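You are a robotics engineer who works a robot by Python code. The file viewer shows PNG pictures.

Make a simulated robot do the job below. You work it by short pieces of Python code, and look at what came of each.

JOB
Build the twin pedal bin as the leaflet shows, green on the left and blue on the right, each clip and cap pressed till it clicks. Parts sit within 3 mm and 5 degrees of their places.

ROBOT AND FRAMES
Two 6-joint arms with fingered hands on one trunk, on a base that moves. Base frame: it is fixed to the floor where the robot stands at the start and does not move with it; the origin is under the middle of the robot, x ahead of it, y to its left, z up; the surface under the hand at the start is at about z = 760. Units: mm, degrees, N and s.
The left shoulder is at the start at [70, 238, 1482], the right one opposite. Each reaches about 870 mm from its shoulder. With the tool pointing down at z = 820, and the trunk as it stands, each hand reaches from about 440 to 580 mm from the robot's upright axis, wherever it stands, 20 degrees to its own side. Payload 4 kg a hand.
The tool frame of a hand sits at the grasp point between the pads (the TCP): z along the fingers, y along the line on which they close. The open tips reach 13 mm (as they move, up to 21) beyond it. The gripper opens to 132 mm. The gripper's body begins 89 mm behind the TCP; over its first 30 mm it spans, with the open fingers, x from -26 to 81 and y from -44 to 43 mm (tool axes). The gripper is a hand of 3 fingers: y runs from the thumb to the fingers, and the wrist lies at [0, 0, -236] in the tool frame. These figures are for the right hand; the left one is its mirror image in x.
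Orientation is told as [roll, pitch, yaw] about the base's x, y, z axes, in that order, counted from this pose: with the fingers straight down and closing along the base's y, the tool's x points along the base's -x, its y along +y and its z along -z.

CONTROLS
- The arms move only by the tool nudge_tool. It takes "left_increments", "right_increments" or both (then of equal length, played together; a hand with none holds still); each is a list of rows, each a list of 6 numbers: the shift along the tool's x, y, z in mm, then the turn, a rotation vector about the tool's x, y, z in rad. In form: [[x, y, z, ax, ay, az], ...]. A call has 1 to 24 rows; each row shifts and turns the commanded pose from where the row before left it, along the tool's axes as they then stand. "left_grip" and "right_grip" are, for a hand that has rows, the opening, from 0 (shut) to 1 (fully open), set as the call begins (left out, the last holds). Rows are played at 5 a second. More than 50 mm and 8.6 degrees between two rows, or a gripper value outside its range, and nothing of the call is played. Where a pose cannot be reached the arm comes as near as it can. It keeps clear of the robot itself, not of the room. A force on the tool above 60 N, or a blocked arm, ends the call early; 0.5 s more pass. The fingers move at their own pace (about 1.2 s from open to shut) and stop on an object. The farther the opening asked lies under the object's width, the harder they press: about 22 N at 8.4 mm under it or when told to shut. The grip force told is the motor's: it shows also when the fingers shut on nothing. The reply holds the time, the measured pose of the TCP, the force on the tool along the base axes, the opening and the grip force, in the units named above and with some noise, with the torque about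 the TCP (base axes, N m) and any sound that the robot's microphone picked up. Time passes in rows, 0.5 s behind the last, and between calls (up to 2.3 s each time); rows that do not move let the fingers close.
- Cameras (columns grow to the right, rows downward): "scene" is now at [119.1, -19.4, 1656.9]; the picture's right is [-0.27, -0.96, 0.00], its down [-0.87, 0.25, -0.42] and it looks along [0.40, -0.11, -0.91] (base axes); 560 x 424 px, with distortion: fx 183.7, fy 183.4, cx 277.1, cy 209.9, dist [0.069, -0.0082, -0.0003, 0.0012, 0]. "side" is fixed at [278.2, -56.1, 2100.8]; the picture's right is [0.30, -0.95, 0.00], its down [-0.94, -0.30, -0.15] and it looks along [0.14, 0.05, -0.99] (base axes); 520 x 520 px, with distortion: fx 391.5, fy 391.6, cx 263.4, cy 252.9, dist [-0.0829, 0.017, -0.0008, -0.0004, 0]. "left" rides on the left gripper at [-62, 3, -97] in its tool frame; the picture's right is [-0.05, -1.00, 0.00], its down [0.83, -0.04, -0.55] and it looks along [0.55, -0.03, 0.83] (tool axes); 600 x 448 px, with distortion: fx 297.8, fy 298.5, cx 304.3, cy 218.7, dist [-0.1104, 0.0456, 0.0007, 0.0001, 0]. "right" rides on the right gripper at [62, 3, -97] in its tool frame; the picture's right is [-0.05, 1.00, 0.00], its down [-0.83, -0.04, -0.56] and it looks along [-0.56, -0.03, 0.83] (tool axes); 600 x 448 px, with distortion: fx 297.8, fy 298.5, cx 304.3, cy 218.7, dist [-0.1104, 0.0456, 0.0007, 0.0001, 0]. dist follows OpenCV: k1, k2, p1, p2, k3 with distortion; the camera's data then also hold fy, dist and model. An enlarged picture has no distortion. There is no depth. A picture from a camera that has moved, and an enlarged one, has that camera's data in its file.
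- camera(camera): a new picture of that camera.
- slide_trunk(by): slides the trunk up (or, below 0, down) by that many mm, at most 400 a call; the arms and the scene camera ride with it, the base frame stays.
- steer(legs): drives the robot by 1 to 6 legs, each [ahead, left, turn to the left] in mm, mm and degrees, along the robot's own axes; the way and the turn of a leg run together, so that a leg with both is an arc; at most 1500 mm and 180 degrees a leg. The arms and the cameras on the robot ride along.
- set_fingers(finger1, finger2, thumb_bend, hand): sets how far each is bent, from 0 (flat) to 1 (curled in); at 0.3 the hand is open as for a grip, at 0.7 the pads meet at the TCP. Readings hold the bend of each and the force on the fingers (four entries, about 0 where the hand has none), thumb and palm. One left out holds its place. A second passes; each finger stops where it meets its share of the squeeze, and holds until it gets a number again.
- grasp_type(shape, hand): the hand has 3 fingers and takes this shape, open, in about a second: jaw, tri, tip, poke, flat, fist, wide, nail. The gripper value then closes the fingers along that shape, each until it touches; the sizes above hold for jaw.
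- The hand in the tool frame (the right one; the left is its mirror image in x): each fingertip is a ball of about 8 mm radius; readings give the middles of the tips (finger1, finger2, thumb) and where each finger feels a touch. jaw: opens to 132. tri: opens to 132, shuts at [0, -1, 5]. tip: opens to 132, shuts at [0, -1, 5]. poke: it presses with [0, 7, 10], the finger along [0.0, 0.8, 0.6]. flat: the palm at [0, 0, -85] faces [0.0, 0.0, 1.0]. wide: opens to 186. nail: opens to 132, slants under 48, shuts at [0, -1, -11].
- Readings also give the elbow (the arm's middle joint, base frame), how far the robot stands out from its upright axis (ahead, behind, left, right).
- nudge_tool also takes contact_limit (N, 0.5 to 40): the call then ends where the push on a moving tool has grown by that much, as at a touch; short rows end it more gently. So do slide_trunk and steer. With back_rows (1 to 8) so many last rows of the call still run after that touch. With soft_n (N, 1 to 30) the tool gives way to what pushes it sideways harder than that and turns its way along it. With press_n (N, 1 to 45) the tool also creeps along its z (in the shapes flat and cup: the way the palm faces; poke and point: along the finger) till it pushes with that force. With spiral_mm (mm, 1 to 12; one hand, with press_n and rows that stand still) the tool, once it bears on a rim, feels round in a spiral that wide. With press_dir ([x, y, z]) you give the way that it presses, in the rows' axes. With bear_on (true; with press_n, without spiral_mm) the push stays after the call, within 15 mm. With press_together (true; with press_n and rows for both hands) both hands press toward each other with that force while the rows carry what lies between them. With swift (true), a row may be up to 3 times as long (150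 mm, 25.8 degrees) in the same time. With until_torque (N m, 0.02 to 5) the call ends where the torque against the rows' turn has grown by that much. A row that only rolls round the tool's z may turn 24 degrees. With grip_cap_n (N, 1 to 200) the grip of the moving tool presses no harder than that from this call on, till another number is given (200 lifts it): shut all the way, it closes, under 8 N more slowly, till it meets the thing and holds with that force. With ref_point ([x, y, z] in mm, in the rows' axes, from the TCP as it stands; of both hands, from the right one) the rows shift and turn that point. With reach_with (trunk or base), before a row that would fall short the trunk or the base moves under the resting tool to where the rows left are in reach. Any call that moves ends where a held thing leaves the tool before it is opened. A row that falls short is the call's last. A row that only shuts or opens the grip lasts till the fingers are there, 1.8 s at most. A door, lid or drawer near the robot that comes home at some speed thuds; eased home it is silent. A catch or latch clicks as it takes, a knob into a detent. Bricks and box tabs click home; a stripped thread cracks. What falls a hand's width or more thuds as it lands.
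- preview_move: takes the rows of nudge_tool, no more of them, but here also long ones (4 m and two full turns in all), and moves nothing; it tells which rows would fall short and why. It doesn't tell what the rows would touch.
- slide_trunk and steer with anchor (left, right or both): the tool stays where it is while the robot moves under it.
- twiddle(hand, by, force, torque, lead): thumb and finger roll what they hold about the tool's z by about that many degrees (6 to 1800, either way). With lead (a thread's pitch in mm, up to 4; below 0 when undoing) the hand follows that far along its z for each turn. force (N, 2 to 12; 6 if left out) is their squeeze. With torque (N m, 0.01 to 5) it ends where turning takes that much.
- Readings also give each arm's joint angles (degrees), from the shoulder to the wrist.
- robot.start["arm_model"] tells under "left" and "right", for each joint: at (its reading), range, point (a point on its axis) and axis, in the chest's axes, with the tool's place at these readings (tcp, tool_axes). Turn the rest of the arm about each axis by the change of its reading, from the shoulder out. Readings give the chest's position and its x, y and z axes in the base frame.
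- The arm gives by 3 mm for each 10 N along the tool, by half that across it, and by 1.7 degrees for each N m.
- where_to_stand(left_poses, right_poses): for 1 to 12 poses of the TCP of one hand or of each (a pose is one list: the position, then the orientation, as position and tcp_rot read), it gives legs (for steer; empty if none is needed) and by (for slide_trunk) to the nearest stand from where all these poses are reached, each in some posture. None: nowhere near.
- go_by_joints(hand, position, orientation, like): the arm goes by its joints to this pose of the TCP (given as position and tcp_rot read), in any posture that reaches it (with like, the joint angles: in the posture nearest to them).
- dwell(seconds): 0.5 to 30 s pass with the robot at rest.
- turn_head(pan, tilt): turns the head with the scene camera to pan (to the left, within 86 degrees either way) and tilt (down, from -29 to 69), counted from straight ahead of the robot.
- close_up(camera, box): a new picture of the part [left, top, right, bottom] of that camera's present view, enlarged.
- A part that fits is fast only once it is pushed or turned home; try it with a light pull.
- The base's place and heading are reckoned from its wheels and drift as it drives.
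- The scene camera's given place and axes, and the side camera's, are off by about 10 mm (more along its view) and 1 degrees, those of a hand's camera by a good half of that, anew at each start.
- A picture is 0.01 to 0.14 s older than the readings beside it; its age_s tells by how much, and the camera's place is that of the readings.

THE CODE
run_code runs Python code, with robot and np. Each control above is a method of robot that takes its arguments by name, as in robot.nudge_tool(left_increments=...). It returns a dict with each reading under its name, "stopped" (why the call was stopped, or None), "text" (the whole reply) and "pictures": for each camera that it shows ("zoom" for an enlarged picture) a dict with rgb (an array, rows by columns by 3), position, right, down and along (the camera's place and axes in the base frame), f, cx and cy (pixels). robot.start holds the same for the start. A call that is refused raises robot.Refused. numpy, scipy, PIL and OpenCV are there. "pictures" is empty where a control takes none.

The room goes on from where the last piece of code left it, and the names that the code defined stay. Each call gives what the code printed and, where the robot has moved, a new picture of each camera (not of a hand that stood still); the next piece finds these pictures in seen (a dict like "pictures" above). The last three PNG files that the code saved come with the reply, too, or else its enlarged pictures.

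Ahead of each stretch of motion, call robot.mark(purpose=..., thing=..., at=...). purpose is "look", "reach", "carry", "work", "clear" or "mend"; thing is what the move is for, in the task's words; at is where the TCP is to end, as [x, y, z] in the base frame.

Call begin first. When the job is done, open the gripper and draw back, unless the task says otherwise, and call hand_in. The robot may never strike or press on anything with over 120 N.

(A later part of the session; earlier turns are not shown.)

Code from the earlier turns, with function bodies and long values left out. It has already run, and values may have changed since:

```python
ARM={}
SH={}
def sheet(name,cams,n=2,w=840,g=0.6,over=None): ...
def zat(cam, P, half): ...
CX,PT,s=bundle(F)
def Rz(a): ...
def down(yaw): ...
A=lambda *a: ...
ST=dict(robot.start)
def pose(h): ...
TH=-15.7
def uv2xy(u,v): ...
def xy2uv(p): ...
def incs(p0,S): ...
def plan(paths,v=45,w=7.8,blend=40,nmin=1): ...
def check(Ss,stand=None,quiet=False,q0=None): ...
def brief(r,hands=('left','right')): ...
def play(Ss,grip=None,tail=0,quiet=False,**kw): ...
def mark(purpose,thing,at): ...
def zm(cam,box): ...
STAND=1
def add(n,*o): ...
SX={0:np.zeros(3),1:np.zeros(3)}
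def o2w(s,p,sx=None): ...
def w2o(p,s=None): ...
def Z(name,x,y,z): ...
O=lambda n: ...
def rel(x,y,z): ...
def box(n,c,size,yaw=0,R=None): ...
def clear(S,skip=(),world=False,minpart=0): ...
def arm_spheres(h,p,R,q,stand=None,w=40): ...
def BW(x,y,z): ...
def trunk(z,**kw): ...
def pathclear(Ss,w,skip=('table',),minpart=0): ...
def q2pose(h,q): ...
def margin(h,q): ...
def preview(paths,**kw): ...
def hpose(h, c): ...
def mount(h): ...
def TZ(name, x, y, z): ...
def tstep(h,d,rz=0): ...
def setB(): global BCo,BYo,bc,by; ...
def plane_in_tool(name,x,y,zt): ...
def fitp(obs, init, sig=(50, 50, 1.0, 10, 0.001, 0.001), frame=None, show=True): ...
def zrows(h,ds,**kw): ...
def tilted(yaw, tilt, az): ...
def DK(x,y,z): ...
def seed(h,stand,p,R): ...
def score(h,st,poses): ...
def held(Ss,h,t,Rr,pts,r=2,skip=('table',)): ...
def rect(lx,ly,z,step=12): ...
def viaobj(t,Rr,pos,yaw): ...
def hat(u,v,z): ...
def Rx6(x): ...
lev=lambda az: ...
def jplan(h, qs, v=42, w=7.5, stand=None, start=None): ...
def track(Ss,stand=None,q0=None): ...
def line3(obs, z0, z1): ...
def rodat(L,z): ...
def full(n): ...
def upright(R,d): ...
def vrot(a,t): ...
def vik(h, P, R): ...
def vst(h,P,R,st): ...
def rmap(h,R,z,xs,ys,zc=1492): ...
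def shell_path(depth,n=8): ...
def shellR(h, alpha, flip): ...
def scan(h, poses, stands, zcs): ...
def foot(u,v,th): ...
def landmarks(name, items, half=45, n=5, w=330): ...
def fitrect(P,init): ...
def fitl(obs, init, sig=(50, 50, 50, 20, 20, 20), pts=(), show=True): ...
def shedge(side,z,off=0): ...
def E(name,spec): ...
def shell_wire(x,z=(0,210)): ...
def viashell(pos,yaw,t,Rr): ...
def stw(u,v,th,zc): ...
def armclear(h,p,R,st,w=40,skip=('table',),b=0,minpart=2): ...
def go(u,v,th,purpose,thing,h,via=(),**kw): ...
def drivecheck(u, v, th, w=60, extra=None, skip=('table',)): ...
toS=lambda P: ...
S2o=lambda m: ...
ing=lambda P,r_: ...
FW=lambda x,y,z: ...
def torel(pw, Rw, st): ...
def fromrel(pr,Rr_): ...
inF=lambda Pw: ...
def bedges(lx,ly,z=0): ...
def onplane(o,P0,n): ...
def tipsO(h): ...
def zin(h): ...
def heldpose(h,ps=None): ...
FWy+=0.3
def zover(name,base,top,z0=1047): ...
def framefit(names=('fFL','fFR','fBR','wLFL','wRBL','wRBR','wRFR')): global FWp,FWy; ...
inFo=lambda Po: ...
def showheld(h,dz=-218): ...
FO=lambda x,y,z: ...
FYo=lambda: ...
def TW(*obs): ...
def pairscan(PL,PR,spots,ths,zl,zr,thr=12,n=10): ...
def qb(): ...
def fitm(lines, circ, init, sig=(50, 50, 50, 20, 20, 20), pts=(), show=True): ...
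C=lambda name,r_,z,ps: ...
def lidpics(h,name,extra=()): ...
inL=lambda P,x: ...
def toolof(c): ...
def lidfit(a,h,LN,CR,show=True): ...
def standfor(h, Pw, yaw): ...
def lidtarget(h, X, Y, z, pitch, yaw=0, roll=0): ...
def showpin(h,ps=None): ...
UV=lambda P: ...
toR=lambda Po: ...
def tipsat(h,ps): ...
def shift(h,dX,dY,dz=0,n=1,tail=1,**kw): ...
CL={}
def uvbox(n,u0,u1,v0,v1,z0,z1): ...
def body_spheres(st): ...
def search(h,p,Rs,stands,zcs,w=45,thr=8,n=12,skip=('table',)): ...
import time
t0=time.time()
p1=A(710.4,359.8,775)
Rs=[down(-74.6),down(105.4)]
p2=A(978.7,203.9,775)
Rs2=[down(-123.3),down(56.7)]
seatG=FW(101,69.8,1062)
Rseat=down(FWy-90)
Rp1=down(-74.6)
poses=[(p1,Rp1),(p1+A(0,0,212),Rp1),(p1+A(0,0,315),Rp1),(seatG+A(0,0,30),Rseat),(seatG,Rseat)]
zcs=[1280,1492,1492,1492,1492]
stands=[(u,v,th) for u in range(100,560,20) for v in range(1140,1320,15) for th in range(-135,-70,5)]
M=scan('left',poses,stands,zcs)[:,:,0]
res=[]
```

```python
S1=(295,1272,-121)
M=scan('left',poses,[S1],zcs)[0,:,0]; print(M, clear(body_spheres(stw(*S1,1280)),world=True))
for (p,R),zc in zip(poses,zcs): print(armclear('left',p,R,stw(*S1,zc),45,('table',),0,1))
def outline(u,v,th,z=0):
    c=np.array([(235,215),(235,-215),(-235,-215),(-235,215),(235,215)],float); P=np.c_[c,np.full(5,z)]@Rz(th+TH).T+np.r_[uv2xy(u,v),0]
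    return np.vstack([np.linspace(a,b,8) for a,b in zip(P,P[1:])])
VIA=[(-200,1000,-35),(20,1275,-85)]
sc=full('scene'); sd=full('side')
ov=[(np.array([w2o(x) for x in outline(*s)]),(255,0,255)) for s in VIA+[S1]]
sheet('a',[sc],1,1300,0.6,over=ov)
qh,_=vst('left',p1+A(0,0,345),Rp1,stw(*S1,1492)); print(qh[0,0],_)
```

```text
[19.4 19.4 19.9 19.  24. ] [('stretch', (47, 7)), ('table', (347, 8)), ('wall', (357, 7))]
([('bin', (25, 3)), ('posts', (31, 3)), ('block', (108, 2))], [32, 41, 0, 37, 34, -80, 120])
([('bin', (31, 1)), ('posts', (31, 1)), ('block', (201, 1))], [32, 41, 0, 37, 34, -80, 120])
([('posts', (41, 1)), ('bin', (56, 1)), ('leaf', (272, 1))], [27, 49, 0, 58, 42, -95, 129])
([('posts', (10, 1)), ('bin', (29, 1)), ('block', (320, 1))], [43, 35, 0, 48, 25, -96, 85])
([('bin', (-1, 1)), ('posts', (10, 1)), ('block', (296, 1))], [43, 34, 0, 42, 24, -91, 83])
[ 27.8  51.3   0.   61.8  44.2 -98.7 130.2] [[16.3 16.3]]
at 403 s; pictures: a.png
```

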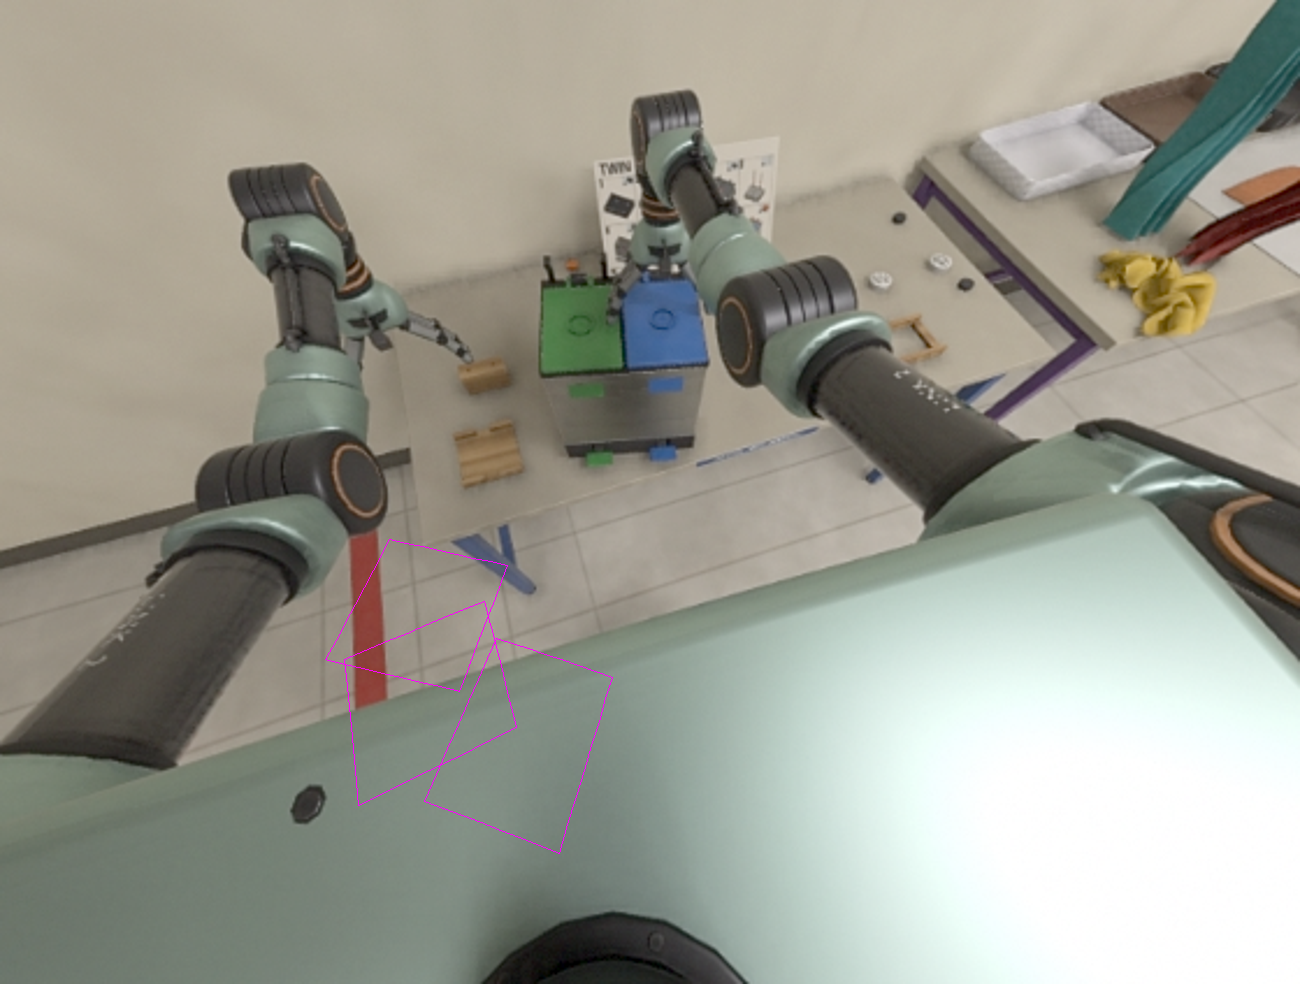

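```python
mark('clear','blue lid',pose('right')[0]+A(0,0,71))
trunk(1492)
Ss=jplan('left',[qh[0,0]],w=8.3)
pathclear(Ss,100); check(Ss)
S=Ss['left']; print(len(S),[round(p[2]) for p,R in S])
k=-(-len(S)//24); S2=S[k-1::k]+([S[-1]] if len(S)%k else [])
print('\n'.join(l for l in robot.preview_move(left_increments=incs(pose('left'),S2))['text'].split('\n') if 'fingertips' not in l))
sheet('a',[zat('side',FW(0,0,1050),170)],1,900); SH['a141']=SH['a']
```

```text
chest [-169.4, 676.1, 1493.0] None
left clearance [('bin', (147, 0, 0)), ('posts', (217, 1, 0)), ('tray', (289, 0, 6)), ('block', (316, 0, 7))]
left rows 30 margins [9, 9, 10, 10, 10, 10, 11, 11, 11, 11, 11, 12, 12, 12, 12, 13, 13, 13, 13, 14, 14, 14, 14, 15, 15, 15, 16, 16, 16, 16] dq 8 q [ 28.  51.   0.  62.  44. -99. 130.]
30 [1132, 1126, 1119, 1113, 1107, 1101, 1096, 1092, 1088, 1084, 1081, 1078, 1076, 1074, 1073, 1073, 1073, 1074, 1075, 1077, 1079, 1082, 1086, 1090, 1095, 1100, 1106, 1113, 1117, 1119]
every row is in reach
at 404 s; pictures: scene, right, left, side, a.png
```

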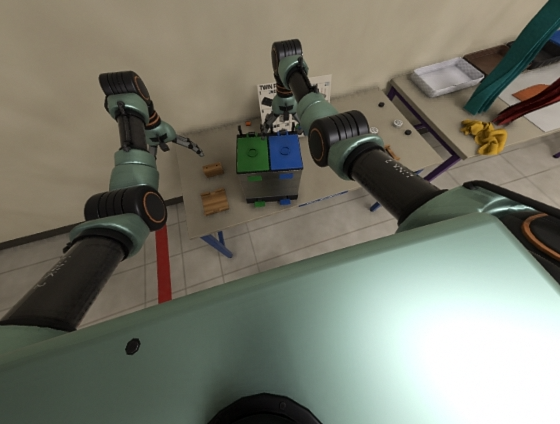

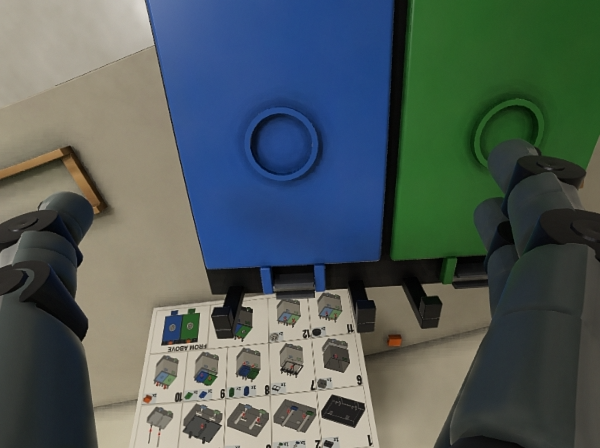

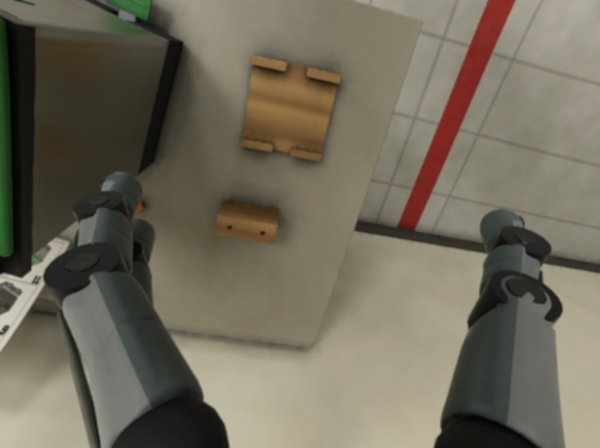

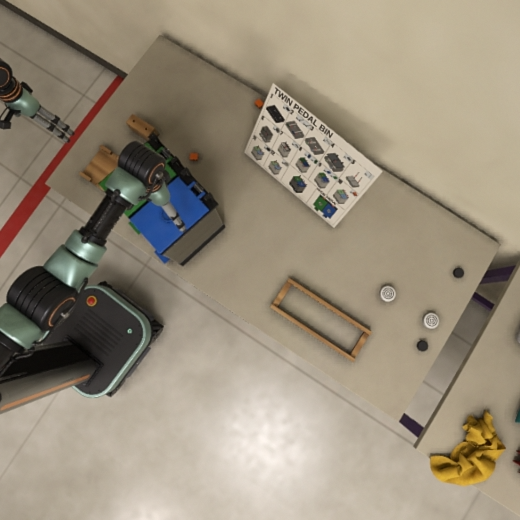

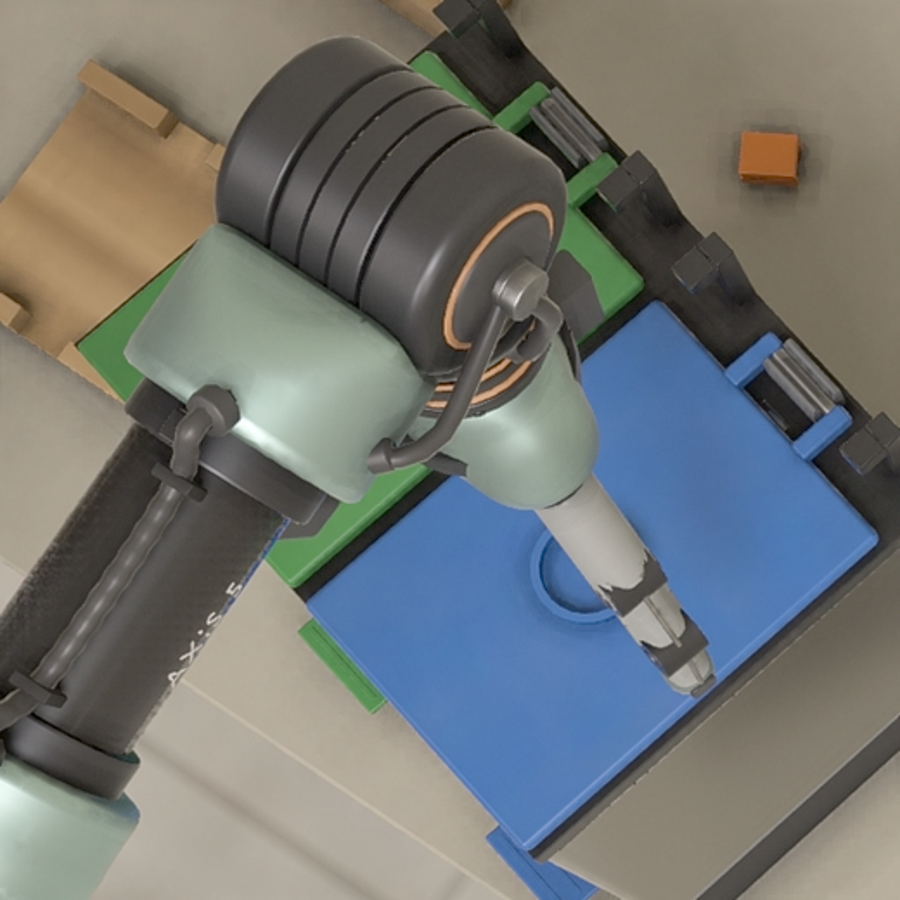

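```python
def drivecheck2(way,w={'left':45,'right':150},skip=(),extra=None):
    x0,y0,h0=ST['robot x, y, heading']; zc=ST['chest position'][2]
    S={h:arm_spheres(h,*pose(h),np.array(ST[h+'_joint angles']),None,w[h]) for h in ARM}
    S['body']=body_spheres((x0,y0,h0,zc))
    for s in S.values(): s[:,:3]=(s[:,:3]-A(x0,y0,0))@Rz(h0)
    cur=A(x0,y0,h0); worst={}
    for li,(u,v,th) in enumerate(way):
        pt_=w2o(np.r_[uv2xy(u,v),0]); psi=th+TH-SX[STAND][2]; d=Rz(-cur[2])@A(pt_[0]-cur[0],pt_[1]-cur[1],0); t=np.radians(psi-cur[2])
        Vf=lambda a: np.array([[np.sin(a),-(1-np.cos(a))],[1-np.cos(a),np.sin(a)]])/t
        L=np.linalg.solve(Vf(t),d[:2]) if abs(t)>1e-4 else d[:2]
        for k in np.linspace(0,1,20):
            dd=Rz(cur[2])@np.r_[(Vf(t*k)@L if abs(t)>1e-4 else L*k),0]+A(cur[0],cur[1],0)
            for h,s in S.items():
                s2=s.copy(); s2[:,:3]=s[:,:3]@Rz(cur[2]+np.degrees(t*k)).T+dd
                for n,(dist,part) in clear(s2,skip):
                    if (h,n) not in worst or dist<worst[h,n][0]: worst[h,n]=(dist,part,li,round(float(k),2))
        cur=A(pt_[0],pt_[1],psi)
    print('drive clearance',sorted(worst.items(),key=lambda x:x[1][0])[:7])
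mark('reach','orange hinge clip',S[-1][0])
r=play(Ss,grip={'left':45/186})
drivecheck2(VIA+[S1])
drivecheck2([(-120,1150,-55),S1])
```

```text
t=411.7 stop=None
 left p=[424.2, 1184.0, 1117.2] rpy=[0.3, 0.2, 49.4] F=[0.2, 0.0, -1.1] M=[0.0, 0.01, 0.02] w=45.2 gf=0.0 ff=[0.0, 0.0, 0.1, 0.1, 0.0, 0.0] q=[26, 52, 0, 63, 46, -99, 131]
 NOTE left joints allow a turn about the tool's z of: [300.0, -40.0]
drive clearance [(('body', 'stretch'), (47, 7, 2, 1.0)), (('left', 'posts'), (50, 1, 2, 1.0)), (('right', 'bin'), (66, 0, 0, 0.0)), (('left', 'bin'), (71, 0, 2, 1.0)), (('right', 'posts'), (80, 0, 0, 0.0)), (('left', 'wall'), (182, 2, 1, 0.84)), (('left', 'block'), (304, 0, 1, 0.95))]
drive clearance [(('body', 'stretch'), (47, 7, 1, 1.0)), (('left', 'posts'), (50, 1, 1, 1.0)), (('right', 'bin'), (66, 0, 0, 0.0)), (('left', 'bin'), (71, 0, 1, 1.0)), (('right', 'posts'), (80, 0, 0, 0.0)), (('left', 'wall'), (153, 2, 1, 0.32)), (('left', 'block'), (312, 0, 1, 0.42))]
at 412 s; pictures: scene, left, side
```

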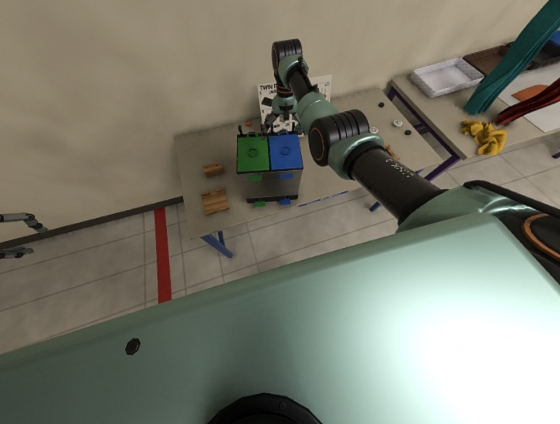

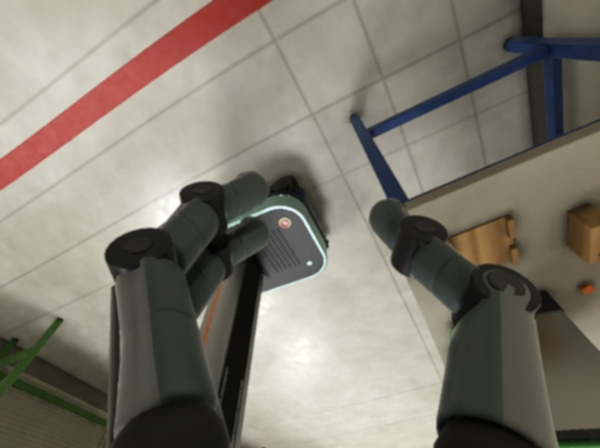

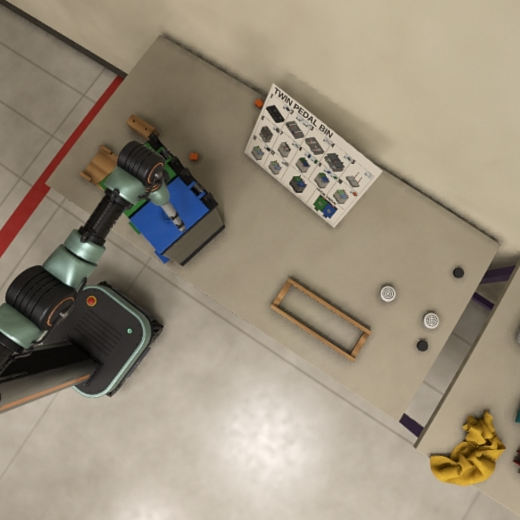

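```python
print({k:np.round(v,1).tolist() for k,v in SX.items()} if isinstance(SX,dict) else np.round(SX,1).tolist())
r=go(295,1278,-121,'reach','orange hinge clip','left',via=[(-120,1160,-55)])
```

```text
{0: [0.0, 0.0, 0.0], 1: [1.1, -4.6, -1.0], 2: [-4.5, -0.3, -1.0], 3: [8.0, -8.9, -1.7], 4: [-1.0, -6.3, -2.3], 5: [14.4, 7.8, -3.4], 6: [-19.3, -0.9, -2.1], 7: [-4.1, 5.8, -2.0], 8: [-7.9, 0.4, -4.5], 9: [31.4, 6.2, -4.3], 10: [32.5, 7.3, -3.5], 11: [-10.7, 28.5, -4.8], 12: [-8.7, 28.9, -4.3], 13: [-0.0, -0.0, -0.0], 14: [46.6, -1.5, -5.5], 15: [49.0, 1.9, -5.1]}
legs [[-97.9, 583.2, -52.8], [-109.4, 443.0, -66.0]] -> [536.0, 1236.7, -127.3]
t=418.4 stop=None
 left p=[749.9, 478.5, 1118.3] rpy=[0.3, 0.2, -65.3] F=[-0.4, 0.2, 0.6] M=[0.01, 0.04, 0.01] w=45.2 gf=0.0 ff=[0.1, 0.0, 0.0, 0.1, 0.1, 0.0] q=[26, 52, 0, 63, 46, -99, 131]
 right p=[-22.4, 828.4, 1137.4] rpy=[0.4, 7.2, -138.4] F=[0.0, 0.3, 0.2] M=[-0.06, 0.03, 0.0] w=147.6 gf=0.1 ff=[0.1, 0.0, 0.1, 0.0, 0.1, 0.0] q=[64, -3, 0, 30, 1, -101, -76]
 NOTE cut short: leg 1, 2
stand uv [ 291.3 1299.9] -116.73844340824895
at 418 s; pictures: scene, right, left, side
```

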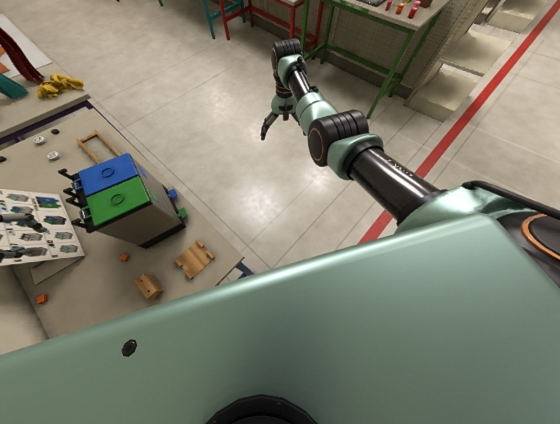

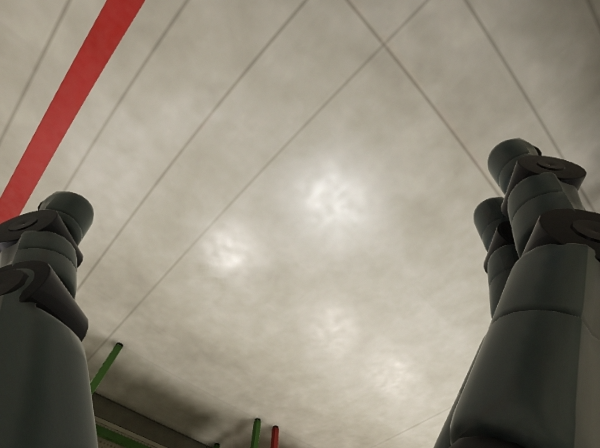

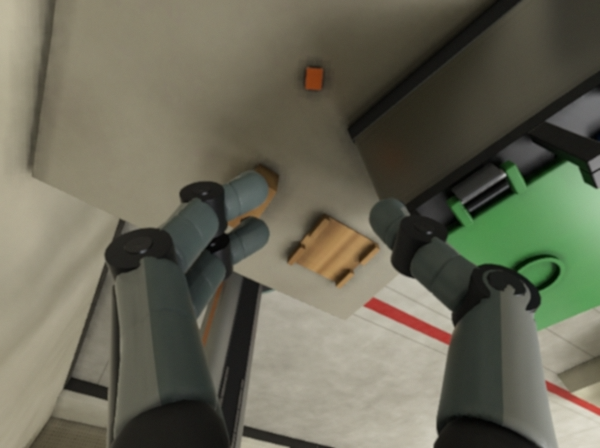

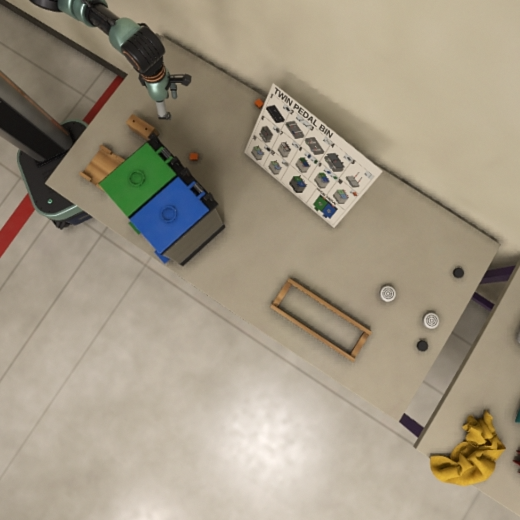

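```python
print([l for l in r['text'].split('\n') if 'cut' in l or 'bump' in l or 'heard' in l], r['stopped'])
print(sorted(PT.keys()))
landmarks('a142',[('scene',n) for n in ['fFL','fFR','fBR','wRFR','leafBR','leafb','leafg','cap1','cap2','filt2']]+[('left',n) for n in ['wLFL','fFL']],n=4,w=400)
```

```text
['cut short: leg 1, 2'] None
['baseBL', 'baseBR', 'baseBRb', 'baseFL', 'baseFR', 'baxL', 'baxR', 'blevBL', 'blidBR', 'blkBR', 'blkFL', 'blkFR', 'blkFRb', 'bpFL', 'bring', 'cap1', 'cap2', 'd2BL', 'd2BR', 'deckBL', 'deckBR', 'deckFL', 'deckFR', 'fBR', 'fFL', 'fFR', 'filt1', 'filt2', 'fkL1', 'fkL2', 'fkR1', 'fkR2', 'frFarL', 'frFarR', 'frNearR', 'frW2_fr', 'frW_fl', 'frW_fr', 'frW_nl', 'frW_nr', 'gL', 'gR', 'gaxR', 'ghand', 'glevBL', 'gpBL', 'gpBR', 'gpFL', 'gpFR', 'gring', 'guideL', 'guideR', 'leafBL', 'leafBR', 'leafTL', 'leafTR', 'leafb', 'leafg', 'lugB', 'lugF', 'lugLB', 'lugLF', 'lugRB', 'lugRF', 'notchLL', 'notchRR', 'oc1a', 'oc1b', 'oc1c', 'oc1d', 'padLFL', 'padLFR', 'padRFL', 'padRFR', 'ribB', 'ribF', 'rodL', 'rodR', 'rtL', 'rtR', 'shBL', 'shBR', 'shFL', 'shFR', 't2', 'tabL', 'tabR', 'wLBL', 'wLFL', 'wRBL', 'wRBR', 'wRFR', 'wc1a', 'wc1b', 'wc1c', 'wc1d', 'wc2a', 'wc2b', 'wc2c', 'wc2d']
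at 418 s; pictures: a.png
```

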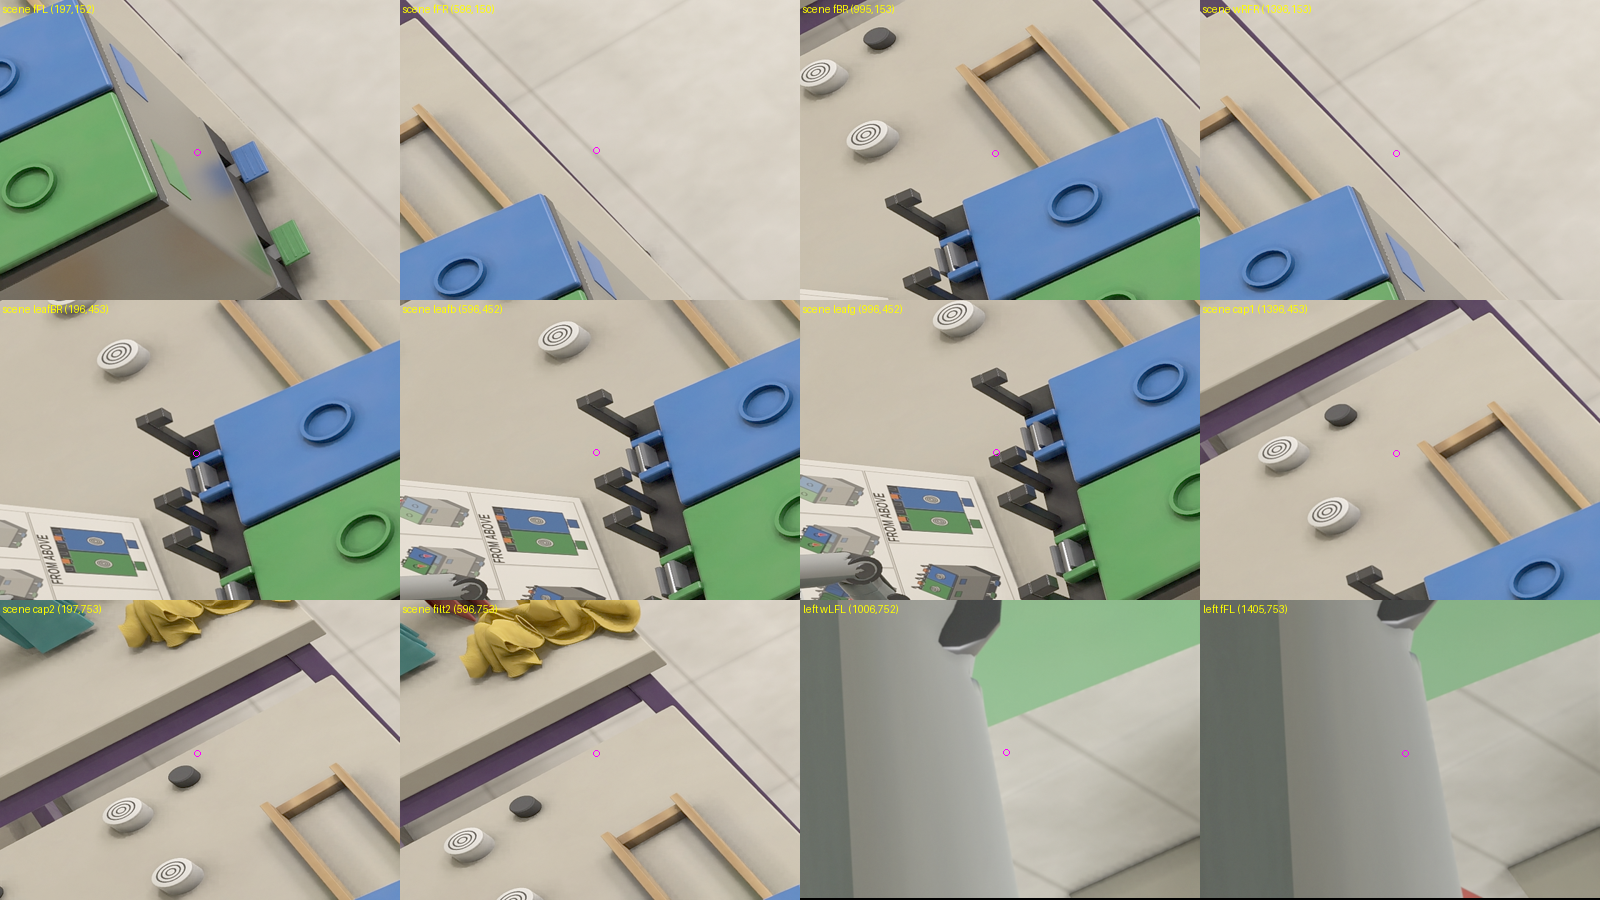

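```python
add('fFL',('a142',168,199)); add('fFR',('a142',1164,120)); add('leafb',('a142',538,521)); add('leafg',('a142',545,543))
add('cap1',('a142',1331,512)); add('cap2',('a142',1281,450)); add('filt2',('a142',1341,412)); add('leafBR',('a142',139,516))
qb(); framefit()
print('stand',xy2uv(o2w(STAND,rel(0,0,0))),ST['robot x, y, heading'][2]+SX[STAND][2]-TH)
print({n:np.round(PT[n],1) for n in ['oc1a','oc1b','oc1c','oc1d']})
cs=[zm('left',[290,58,340,96]),zm('left',[420,140,560,245]),zm('left',[200,160,400,310]),zat('side',A(710,360,770),25)]
sheet('a',cs,2,760); SH['a143']=SH['a']
```

```text
stand 16 [ 88.8 -86.1  -9. ] rms 0.85 pose noise max [0.4 0.5 0.9 0.1 0.1 0.1]
 outlier ('leafBR', ('a142', 139, 516)) [1.2 3. ]
 outlier ('fFL', ('a142', 168, 199)) [-4.7  1.4]
frame [ 481.8  339.4 1044.4] -28.836217197309313 res [ 0.  -0.4 -0.3  0.2  0.4  0.1  0.5  0.2 -0.7  0.3 -0.3  0.   0.3 -0.5] z [1043.7 1043.5 1045.  1044.8 1044.4 1044.4 1044.9]
stand [ 290.1 1276.8] -120.58496498704729
{'oc1a': array([724.7, 349.6, 773.1]), 'oc1b': array([704.1, 344.9, 771.5]), 'oc1c': array([696.4, 369. , 775.8]), 'oc1d': array([716.9, 374.4, 776.1])}
at 418 s; pictures: a.png
```

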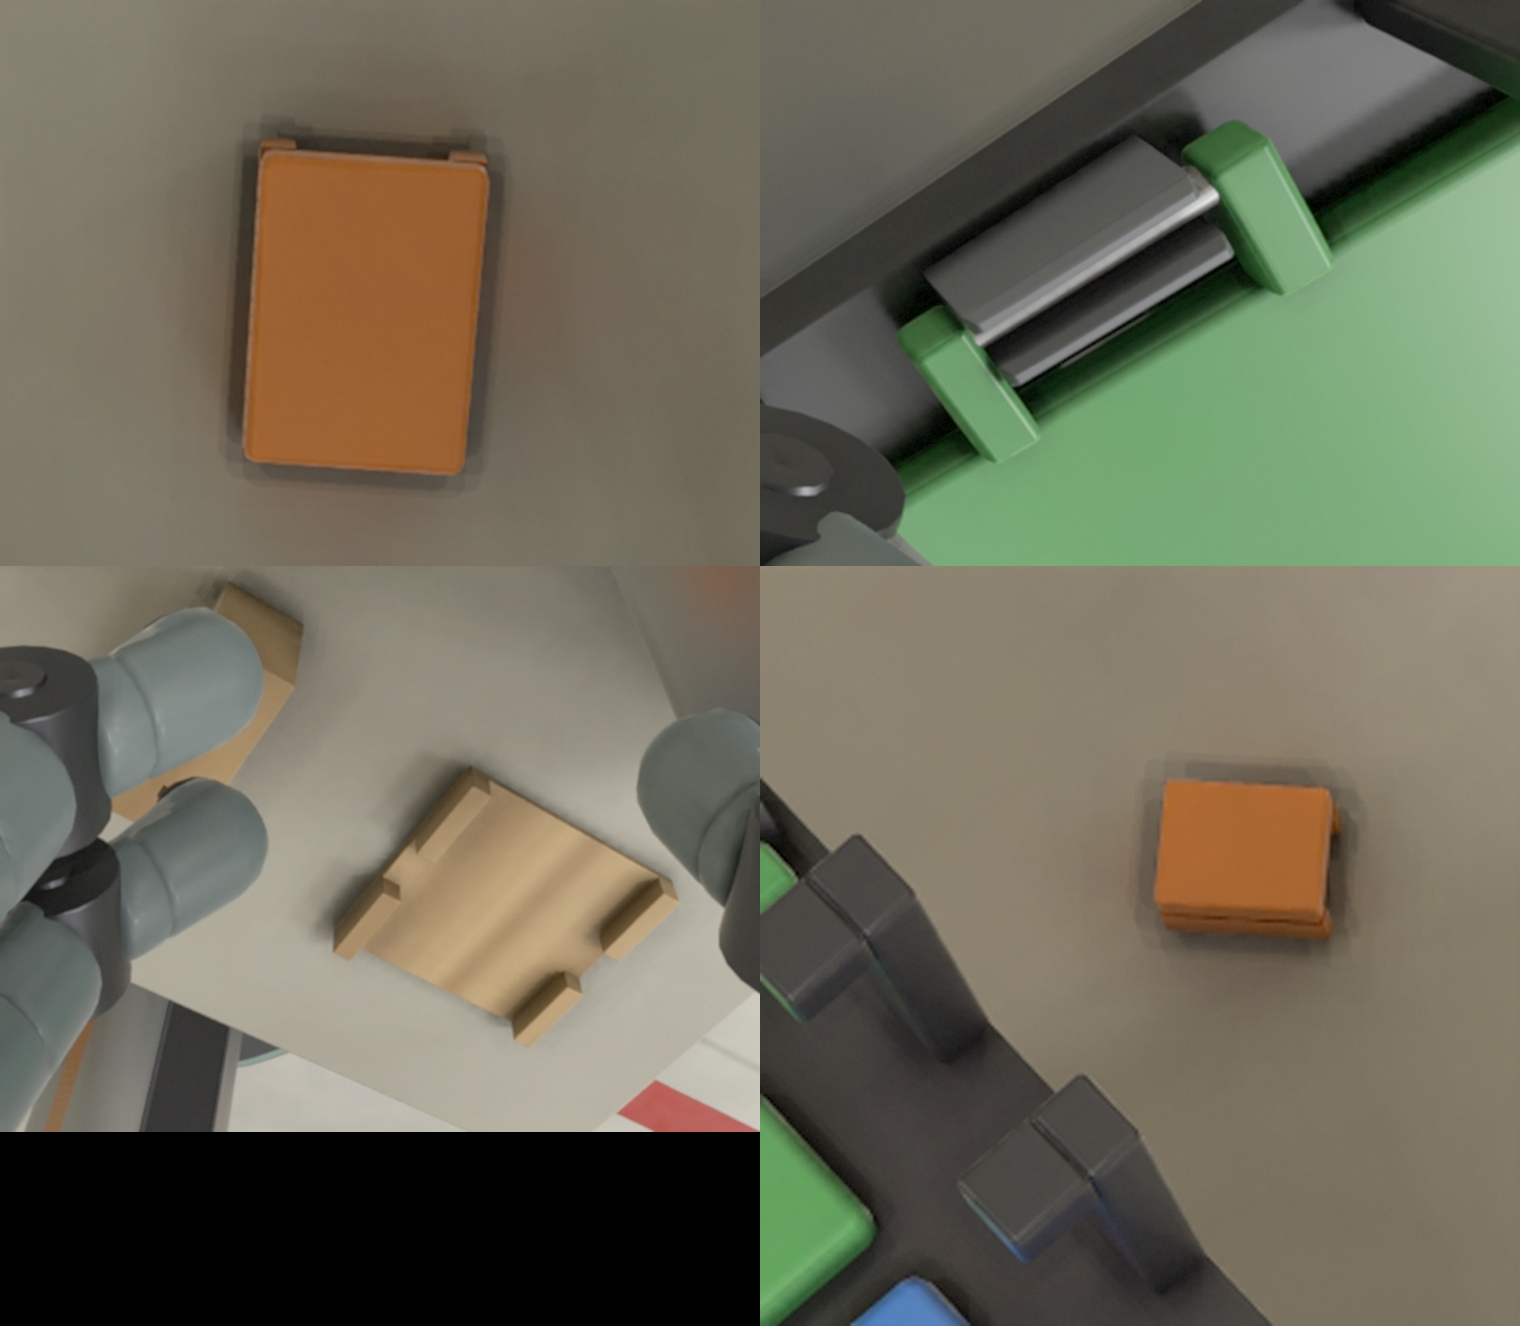

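```python
def clipfit(name,ps,z=774):
    P=np.array([Z(name,x,y,z) for x,y in ps]); c=P.mean(0); d=(P[1]-P[0])+(P[2]-P[3]); e=(P[2]-P[1])+(P[3]-P[0])
    a1=np.degrees(np.arctan2(d[1],d[0])); a2=np.degrees(np.arctan2(e[1],e[0]))
    print('clip',c,'edge01',round(a1,1),'edge12',round(a2,1),[round(np.linalg.norm(P[i]-P[i-1]),1) for i in (1,2,3,0)]); return c,a1,a2
c,a1,a2=clipfit('a143',[(261,150),(490,165),(464,476),(243,461)])
print('from world',w2o(CL['oc1'][0]),-74.6-SX[STAND][2])
print('seat',inFo(Z('a143',925,272,1044.4)),inFo(Z('a143',1139,135,1044.4)))
print(pose('left')[0],inFo(pose('left')[0]))
for n,(x,y) in zip(['oc1a','oc1b','oc1c','oc1d'],[(261,150),(490,165),(464,476),(243,461)]): print(n,O(n),Z('a143',x,y,774))
```

```text
clip [746.9 470.5 774. ] edge01 -156.0 edge12 114.1 [np.float64(22.5), np.float64(28.3), np.float64(22.5), np.float64(28.2)]
from world [744.1 469.  774. ] -65.61503501295272
seat [ 109.2   85.7 1044.4] [ 109.    55.3 1044.4]
[ 749.9  478.5 1118.3] [ 192.7  139.  1118.3]
oc1a [759.8 461.1 773.1] [762.9 462.2 774. ]
oc1b [740.1 453.2 771.5] [742.4 453.  774. ]
oc1c [728.8 475.8 775.8] [730.8 478.8 774. ]
oc1d [748.2 484.5 776.1] [751.4 487.9 774. ]
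at 418 s; pictures: none, as the robot has not moved
```

```python
Rg=down(-65.9); pg=A(746.3,470.1,1003)
Ss=plan({'left':[(pg,Rg)]},v=35); check(Ss); pathclear(Ss,45)
st=(*o2w(STAND,rel(0,0,0))[:2],ST['robot x, y, heading'][2]+SX[STAND][2],1265)
print(armclear('left',o2w(STAND,A(746.3,470.1,775)),down(-74.9),st,45,('table',),0,1), clear(body_spheres(st),world=True))
mark('reach','orange hinge clip',A(746.3,470.1,803))
r=play(Ss)
cs=[zat('left',A(746.9,470.5,772),35),full('left'),full('scene'),zat('side',FW(150,128,1100),250)]
sheet('a',cs,2,760); SH['a144']=SH['a']
```

```text
left rows 6 margins [17, 21, 24, 27, 22, 20] dq 6 q [ 34.  41.   0.  38.  33. -81. 119.]
left clearance [('posts', (32, 1, 3)), ('bin', (33, 1, 4)), ('block', (209, 0, 5)), ('leaf', (269, 0, 1))]
([('bin', (27, 3)), ('posts', (32, 3)), ('block', (107, 2))], [33, 42, 0, 38, 34, -81, 119]) [('stretch', (52, 7)), ('table', (353, 8)), ('wall', (363, 7))]
t=420.1 stop=None
 left p=[746.2, 470.7, 1001.5] rpy=[0.0, -0.1, -65.8] F=[0.6, -0.4, -0.9] M=[0.01, 0.01, -0.04] w=45.2 gf=0.1 ff=[0.0, 0.1, 0.0, 0.0, 0.0, 0.1] q=[32, 42, 0, 40, 35, -82, 120]
 NOTE left joints allow a turn about the tool's z of: [290.0, -50.0]
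at 420 s; pictures: scene, left, side, a.png
```

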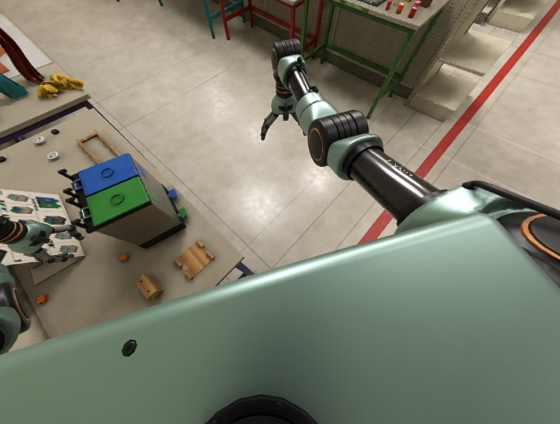

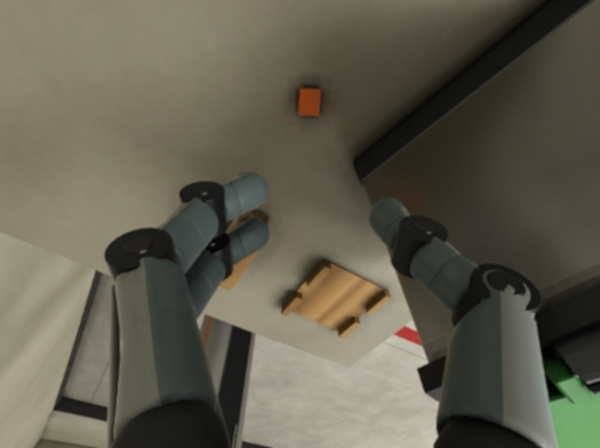

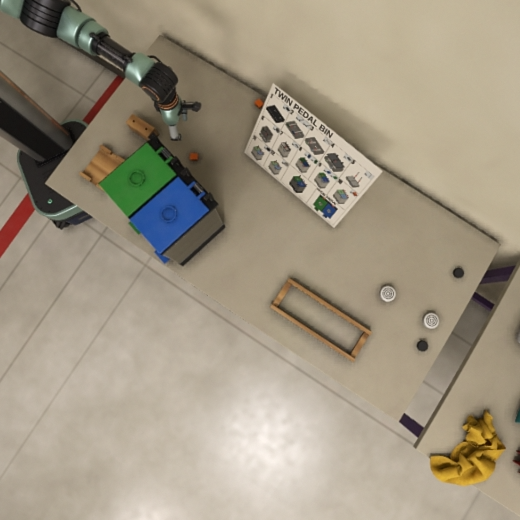

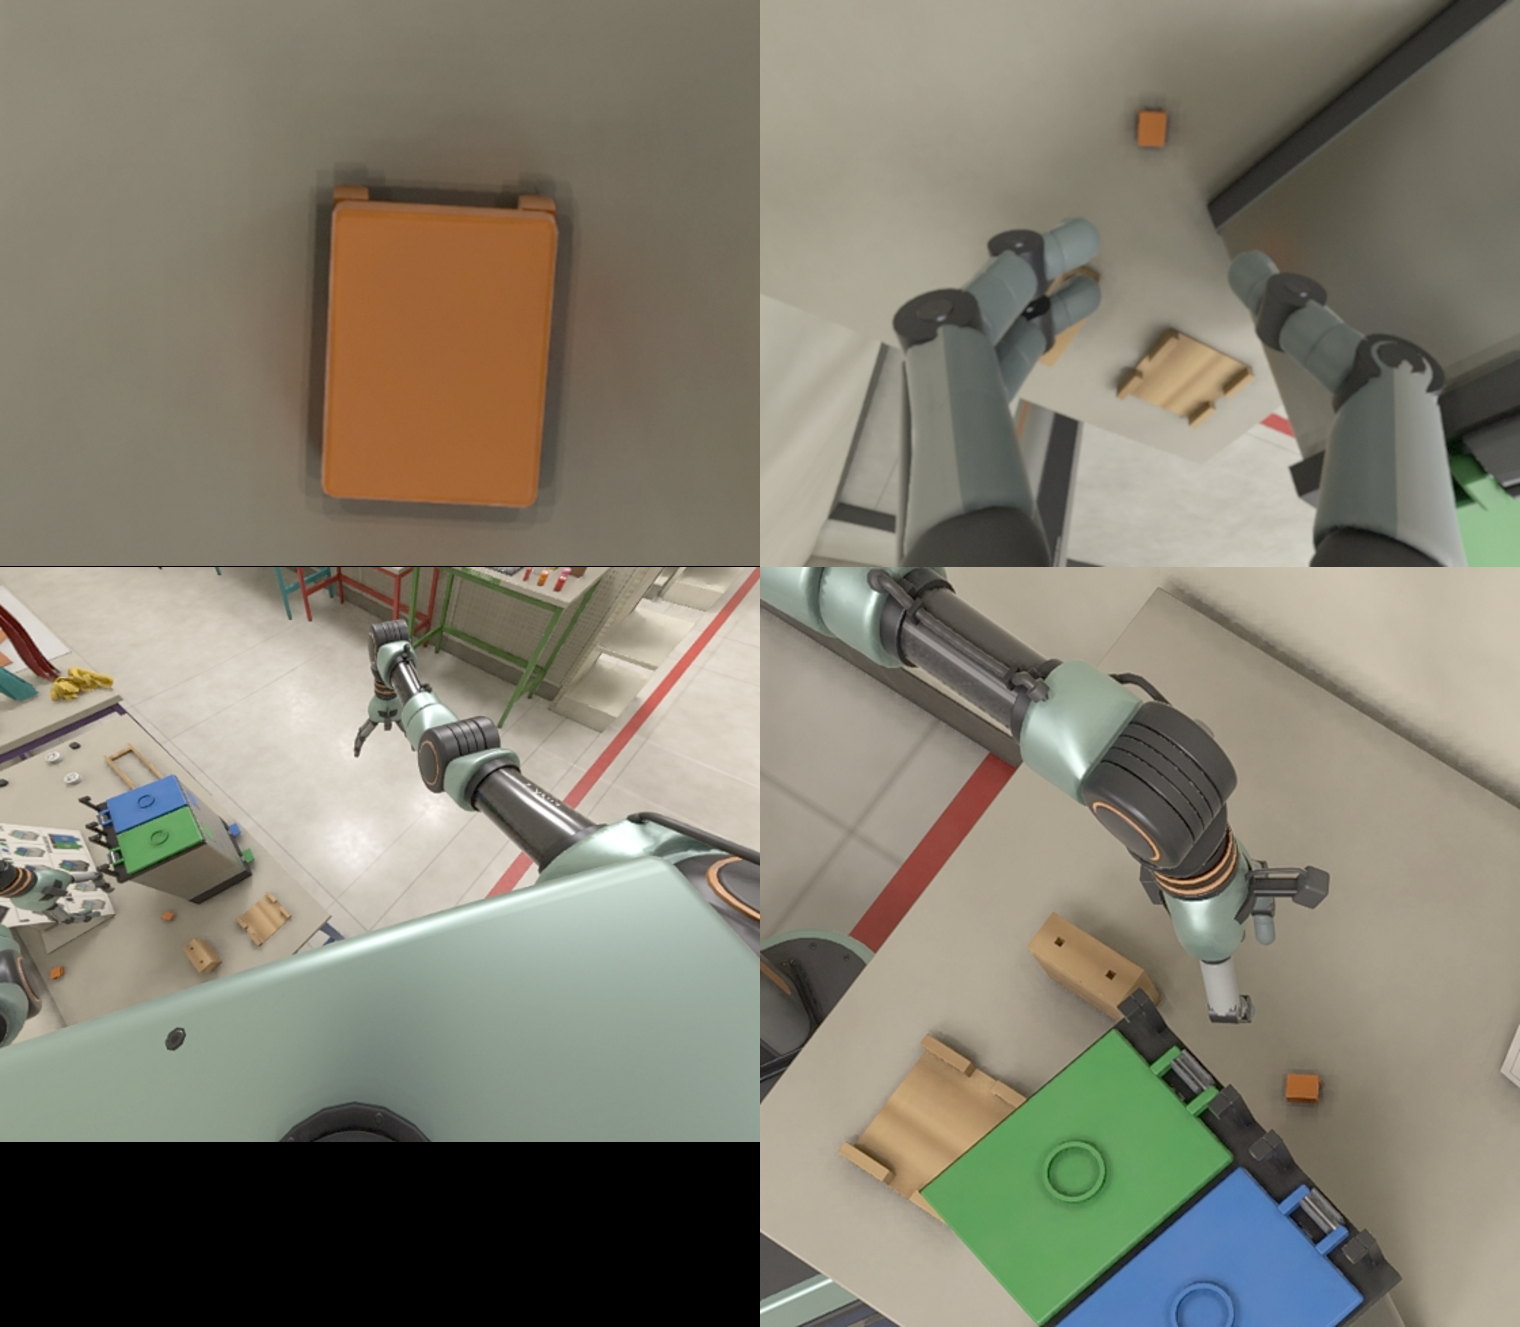

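```python
clipfit('a144',[(333,201),(558,211),(537,508),(321,497)])
trunk(1294)
brief(ST,['left'])
cs=[zat('left',A(746.9,470.5,772),40),full('left'),zat('side',FW(150,128,1040),110),zat('side',A(710,360,780),45)]
sheet('a',cs,2,760); SH['a145']=SH['a']
```

```text
clip [746.2 468.4 774. ] edge01 -155.8 edge12 114.1 [np.float64(22.3), np.float64(28.6), np.float64(22.5), np.float64(28.4)]
chest [536.4, 1232.5, 1294.7] None
t=423.2 stop=None
 left p=[747.1, 471.7, 803.2] rpy=[0.1, -0.1, -65.8] F=[0.2, -0.1, 0.1] M=[0.02, 0.01, -0.01] w=45.2 gf=0.0 ff=[0.0, 0.0, 0.1, 0.0, 0.0, 0.0] q=[32, 42, 0, 40, 35, -82, 120]
at 423 s; pictures: scene, right, left, side, a.png
```

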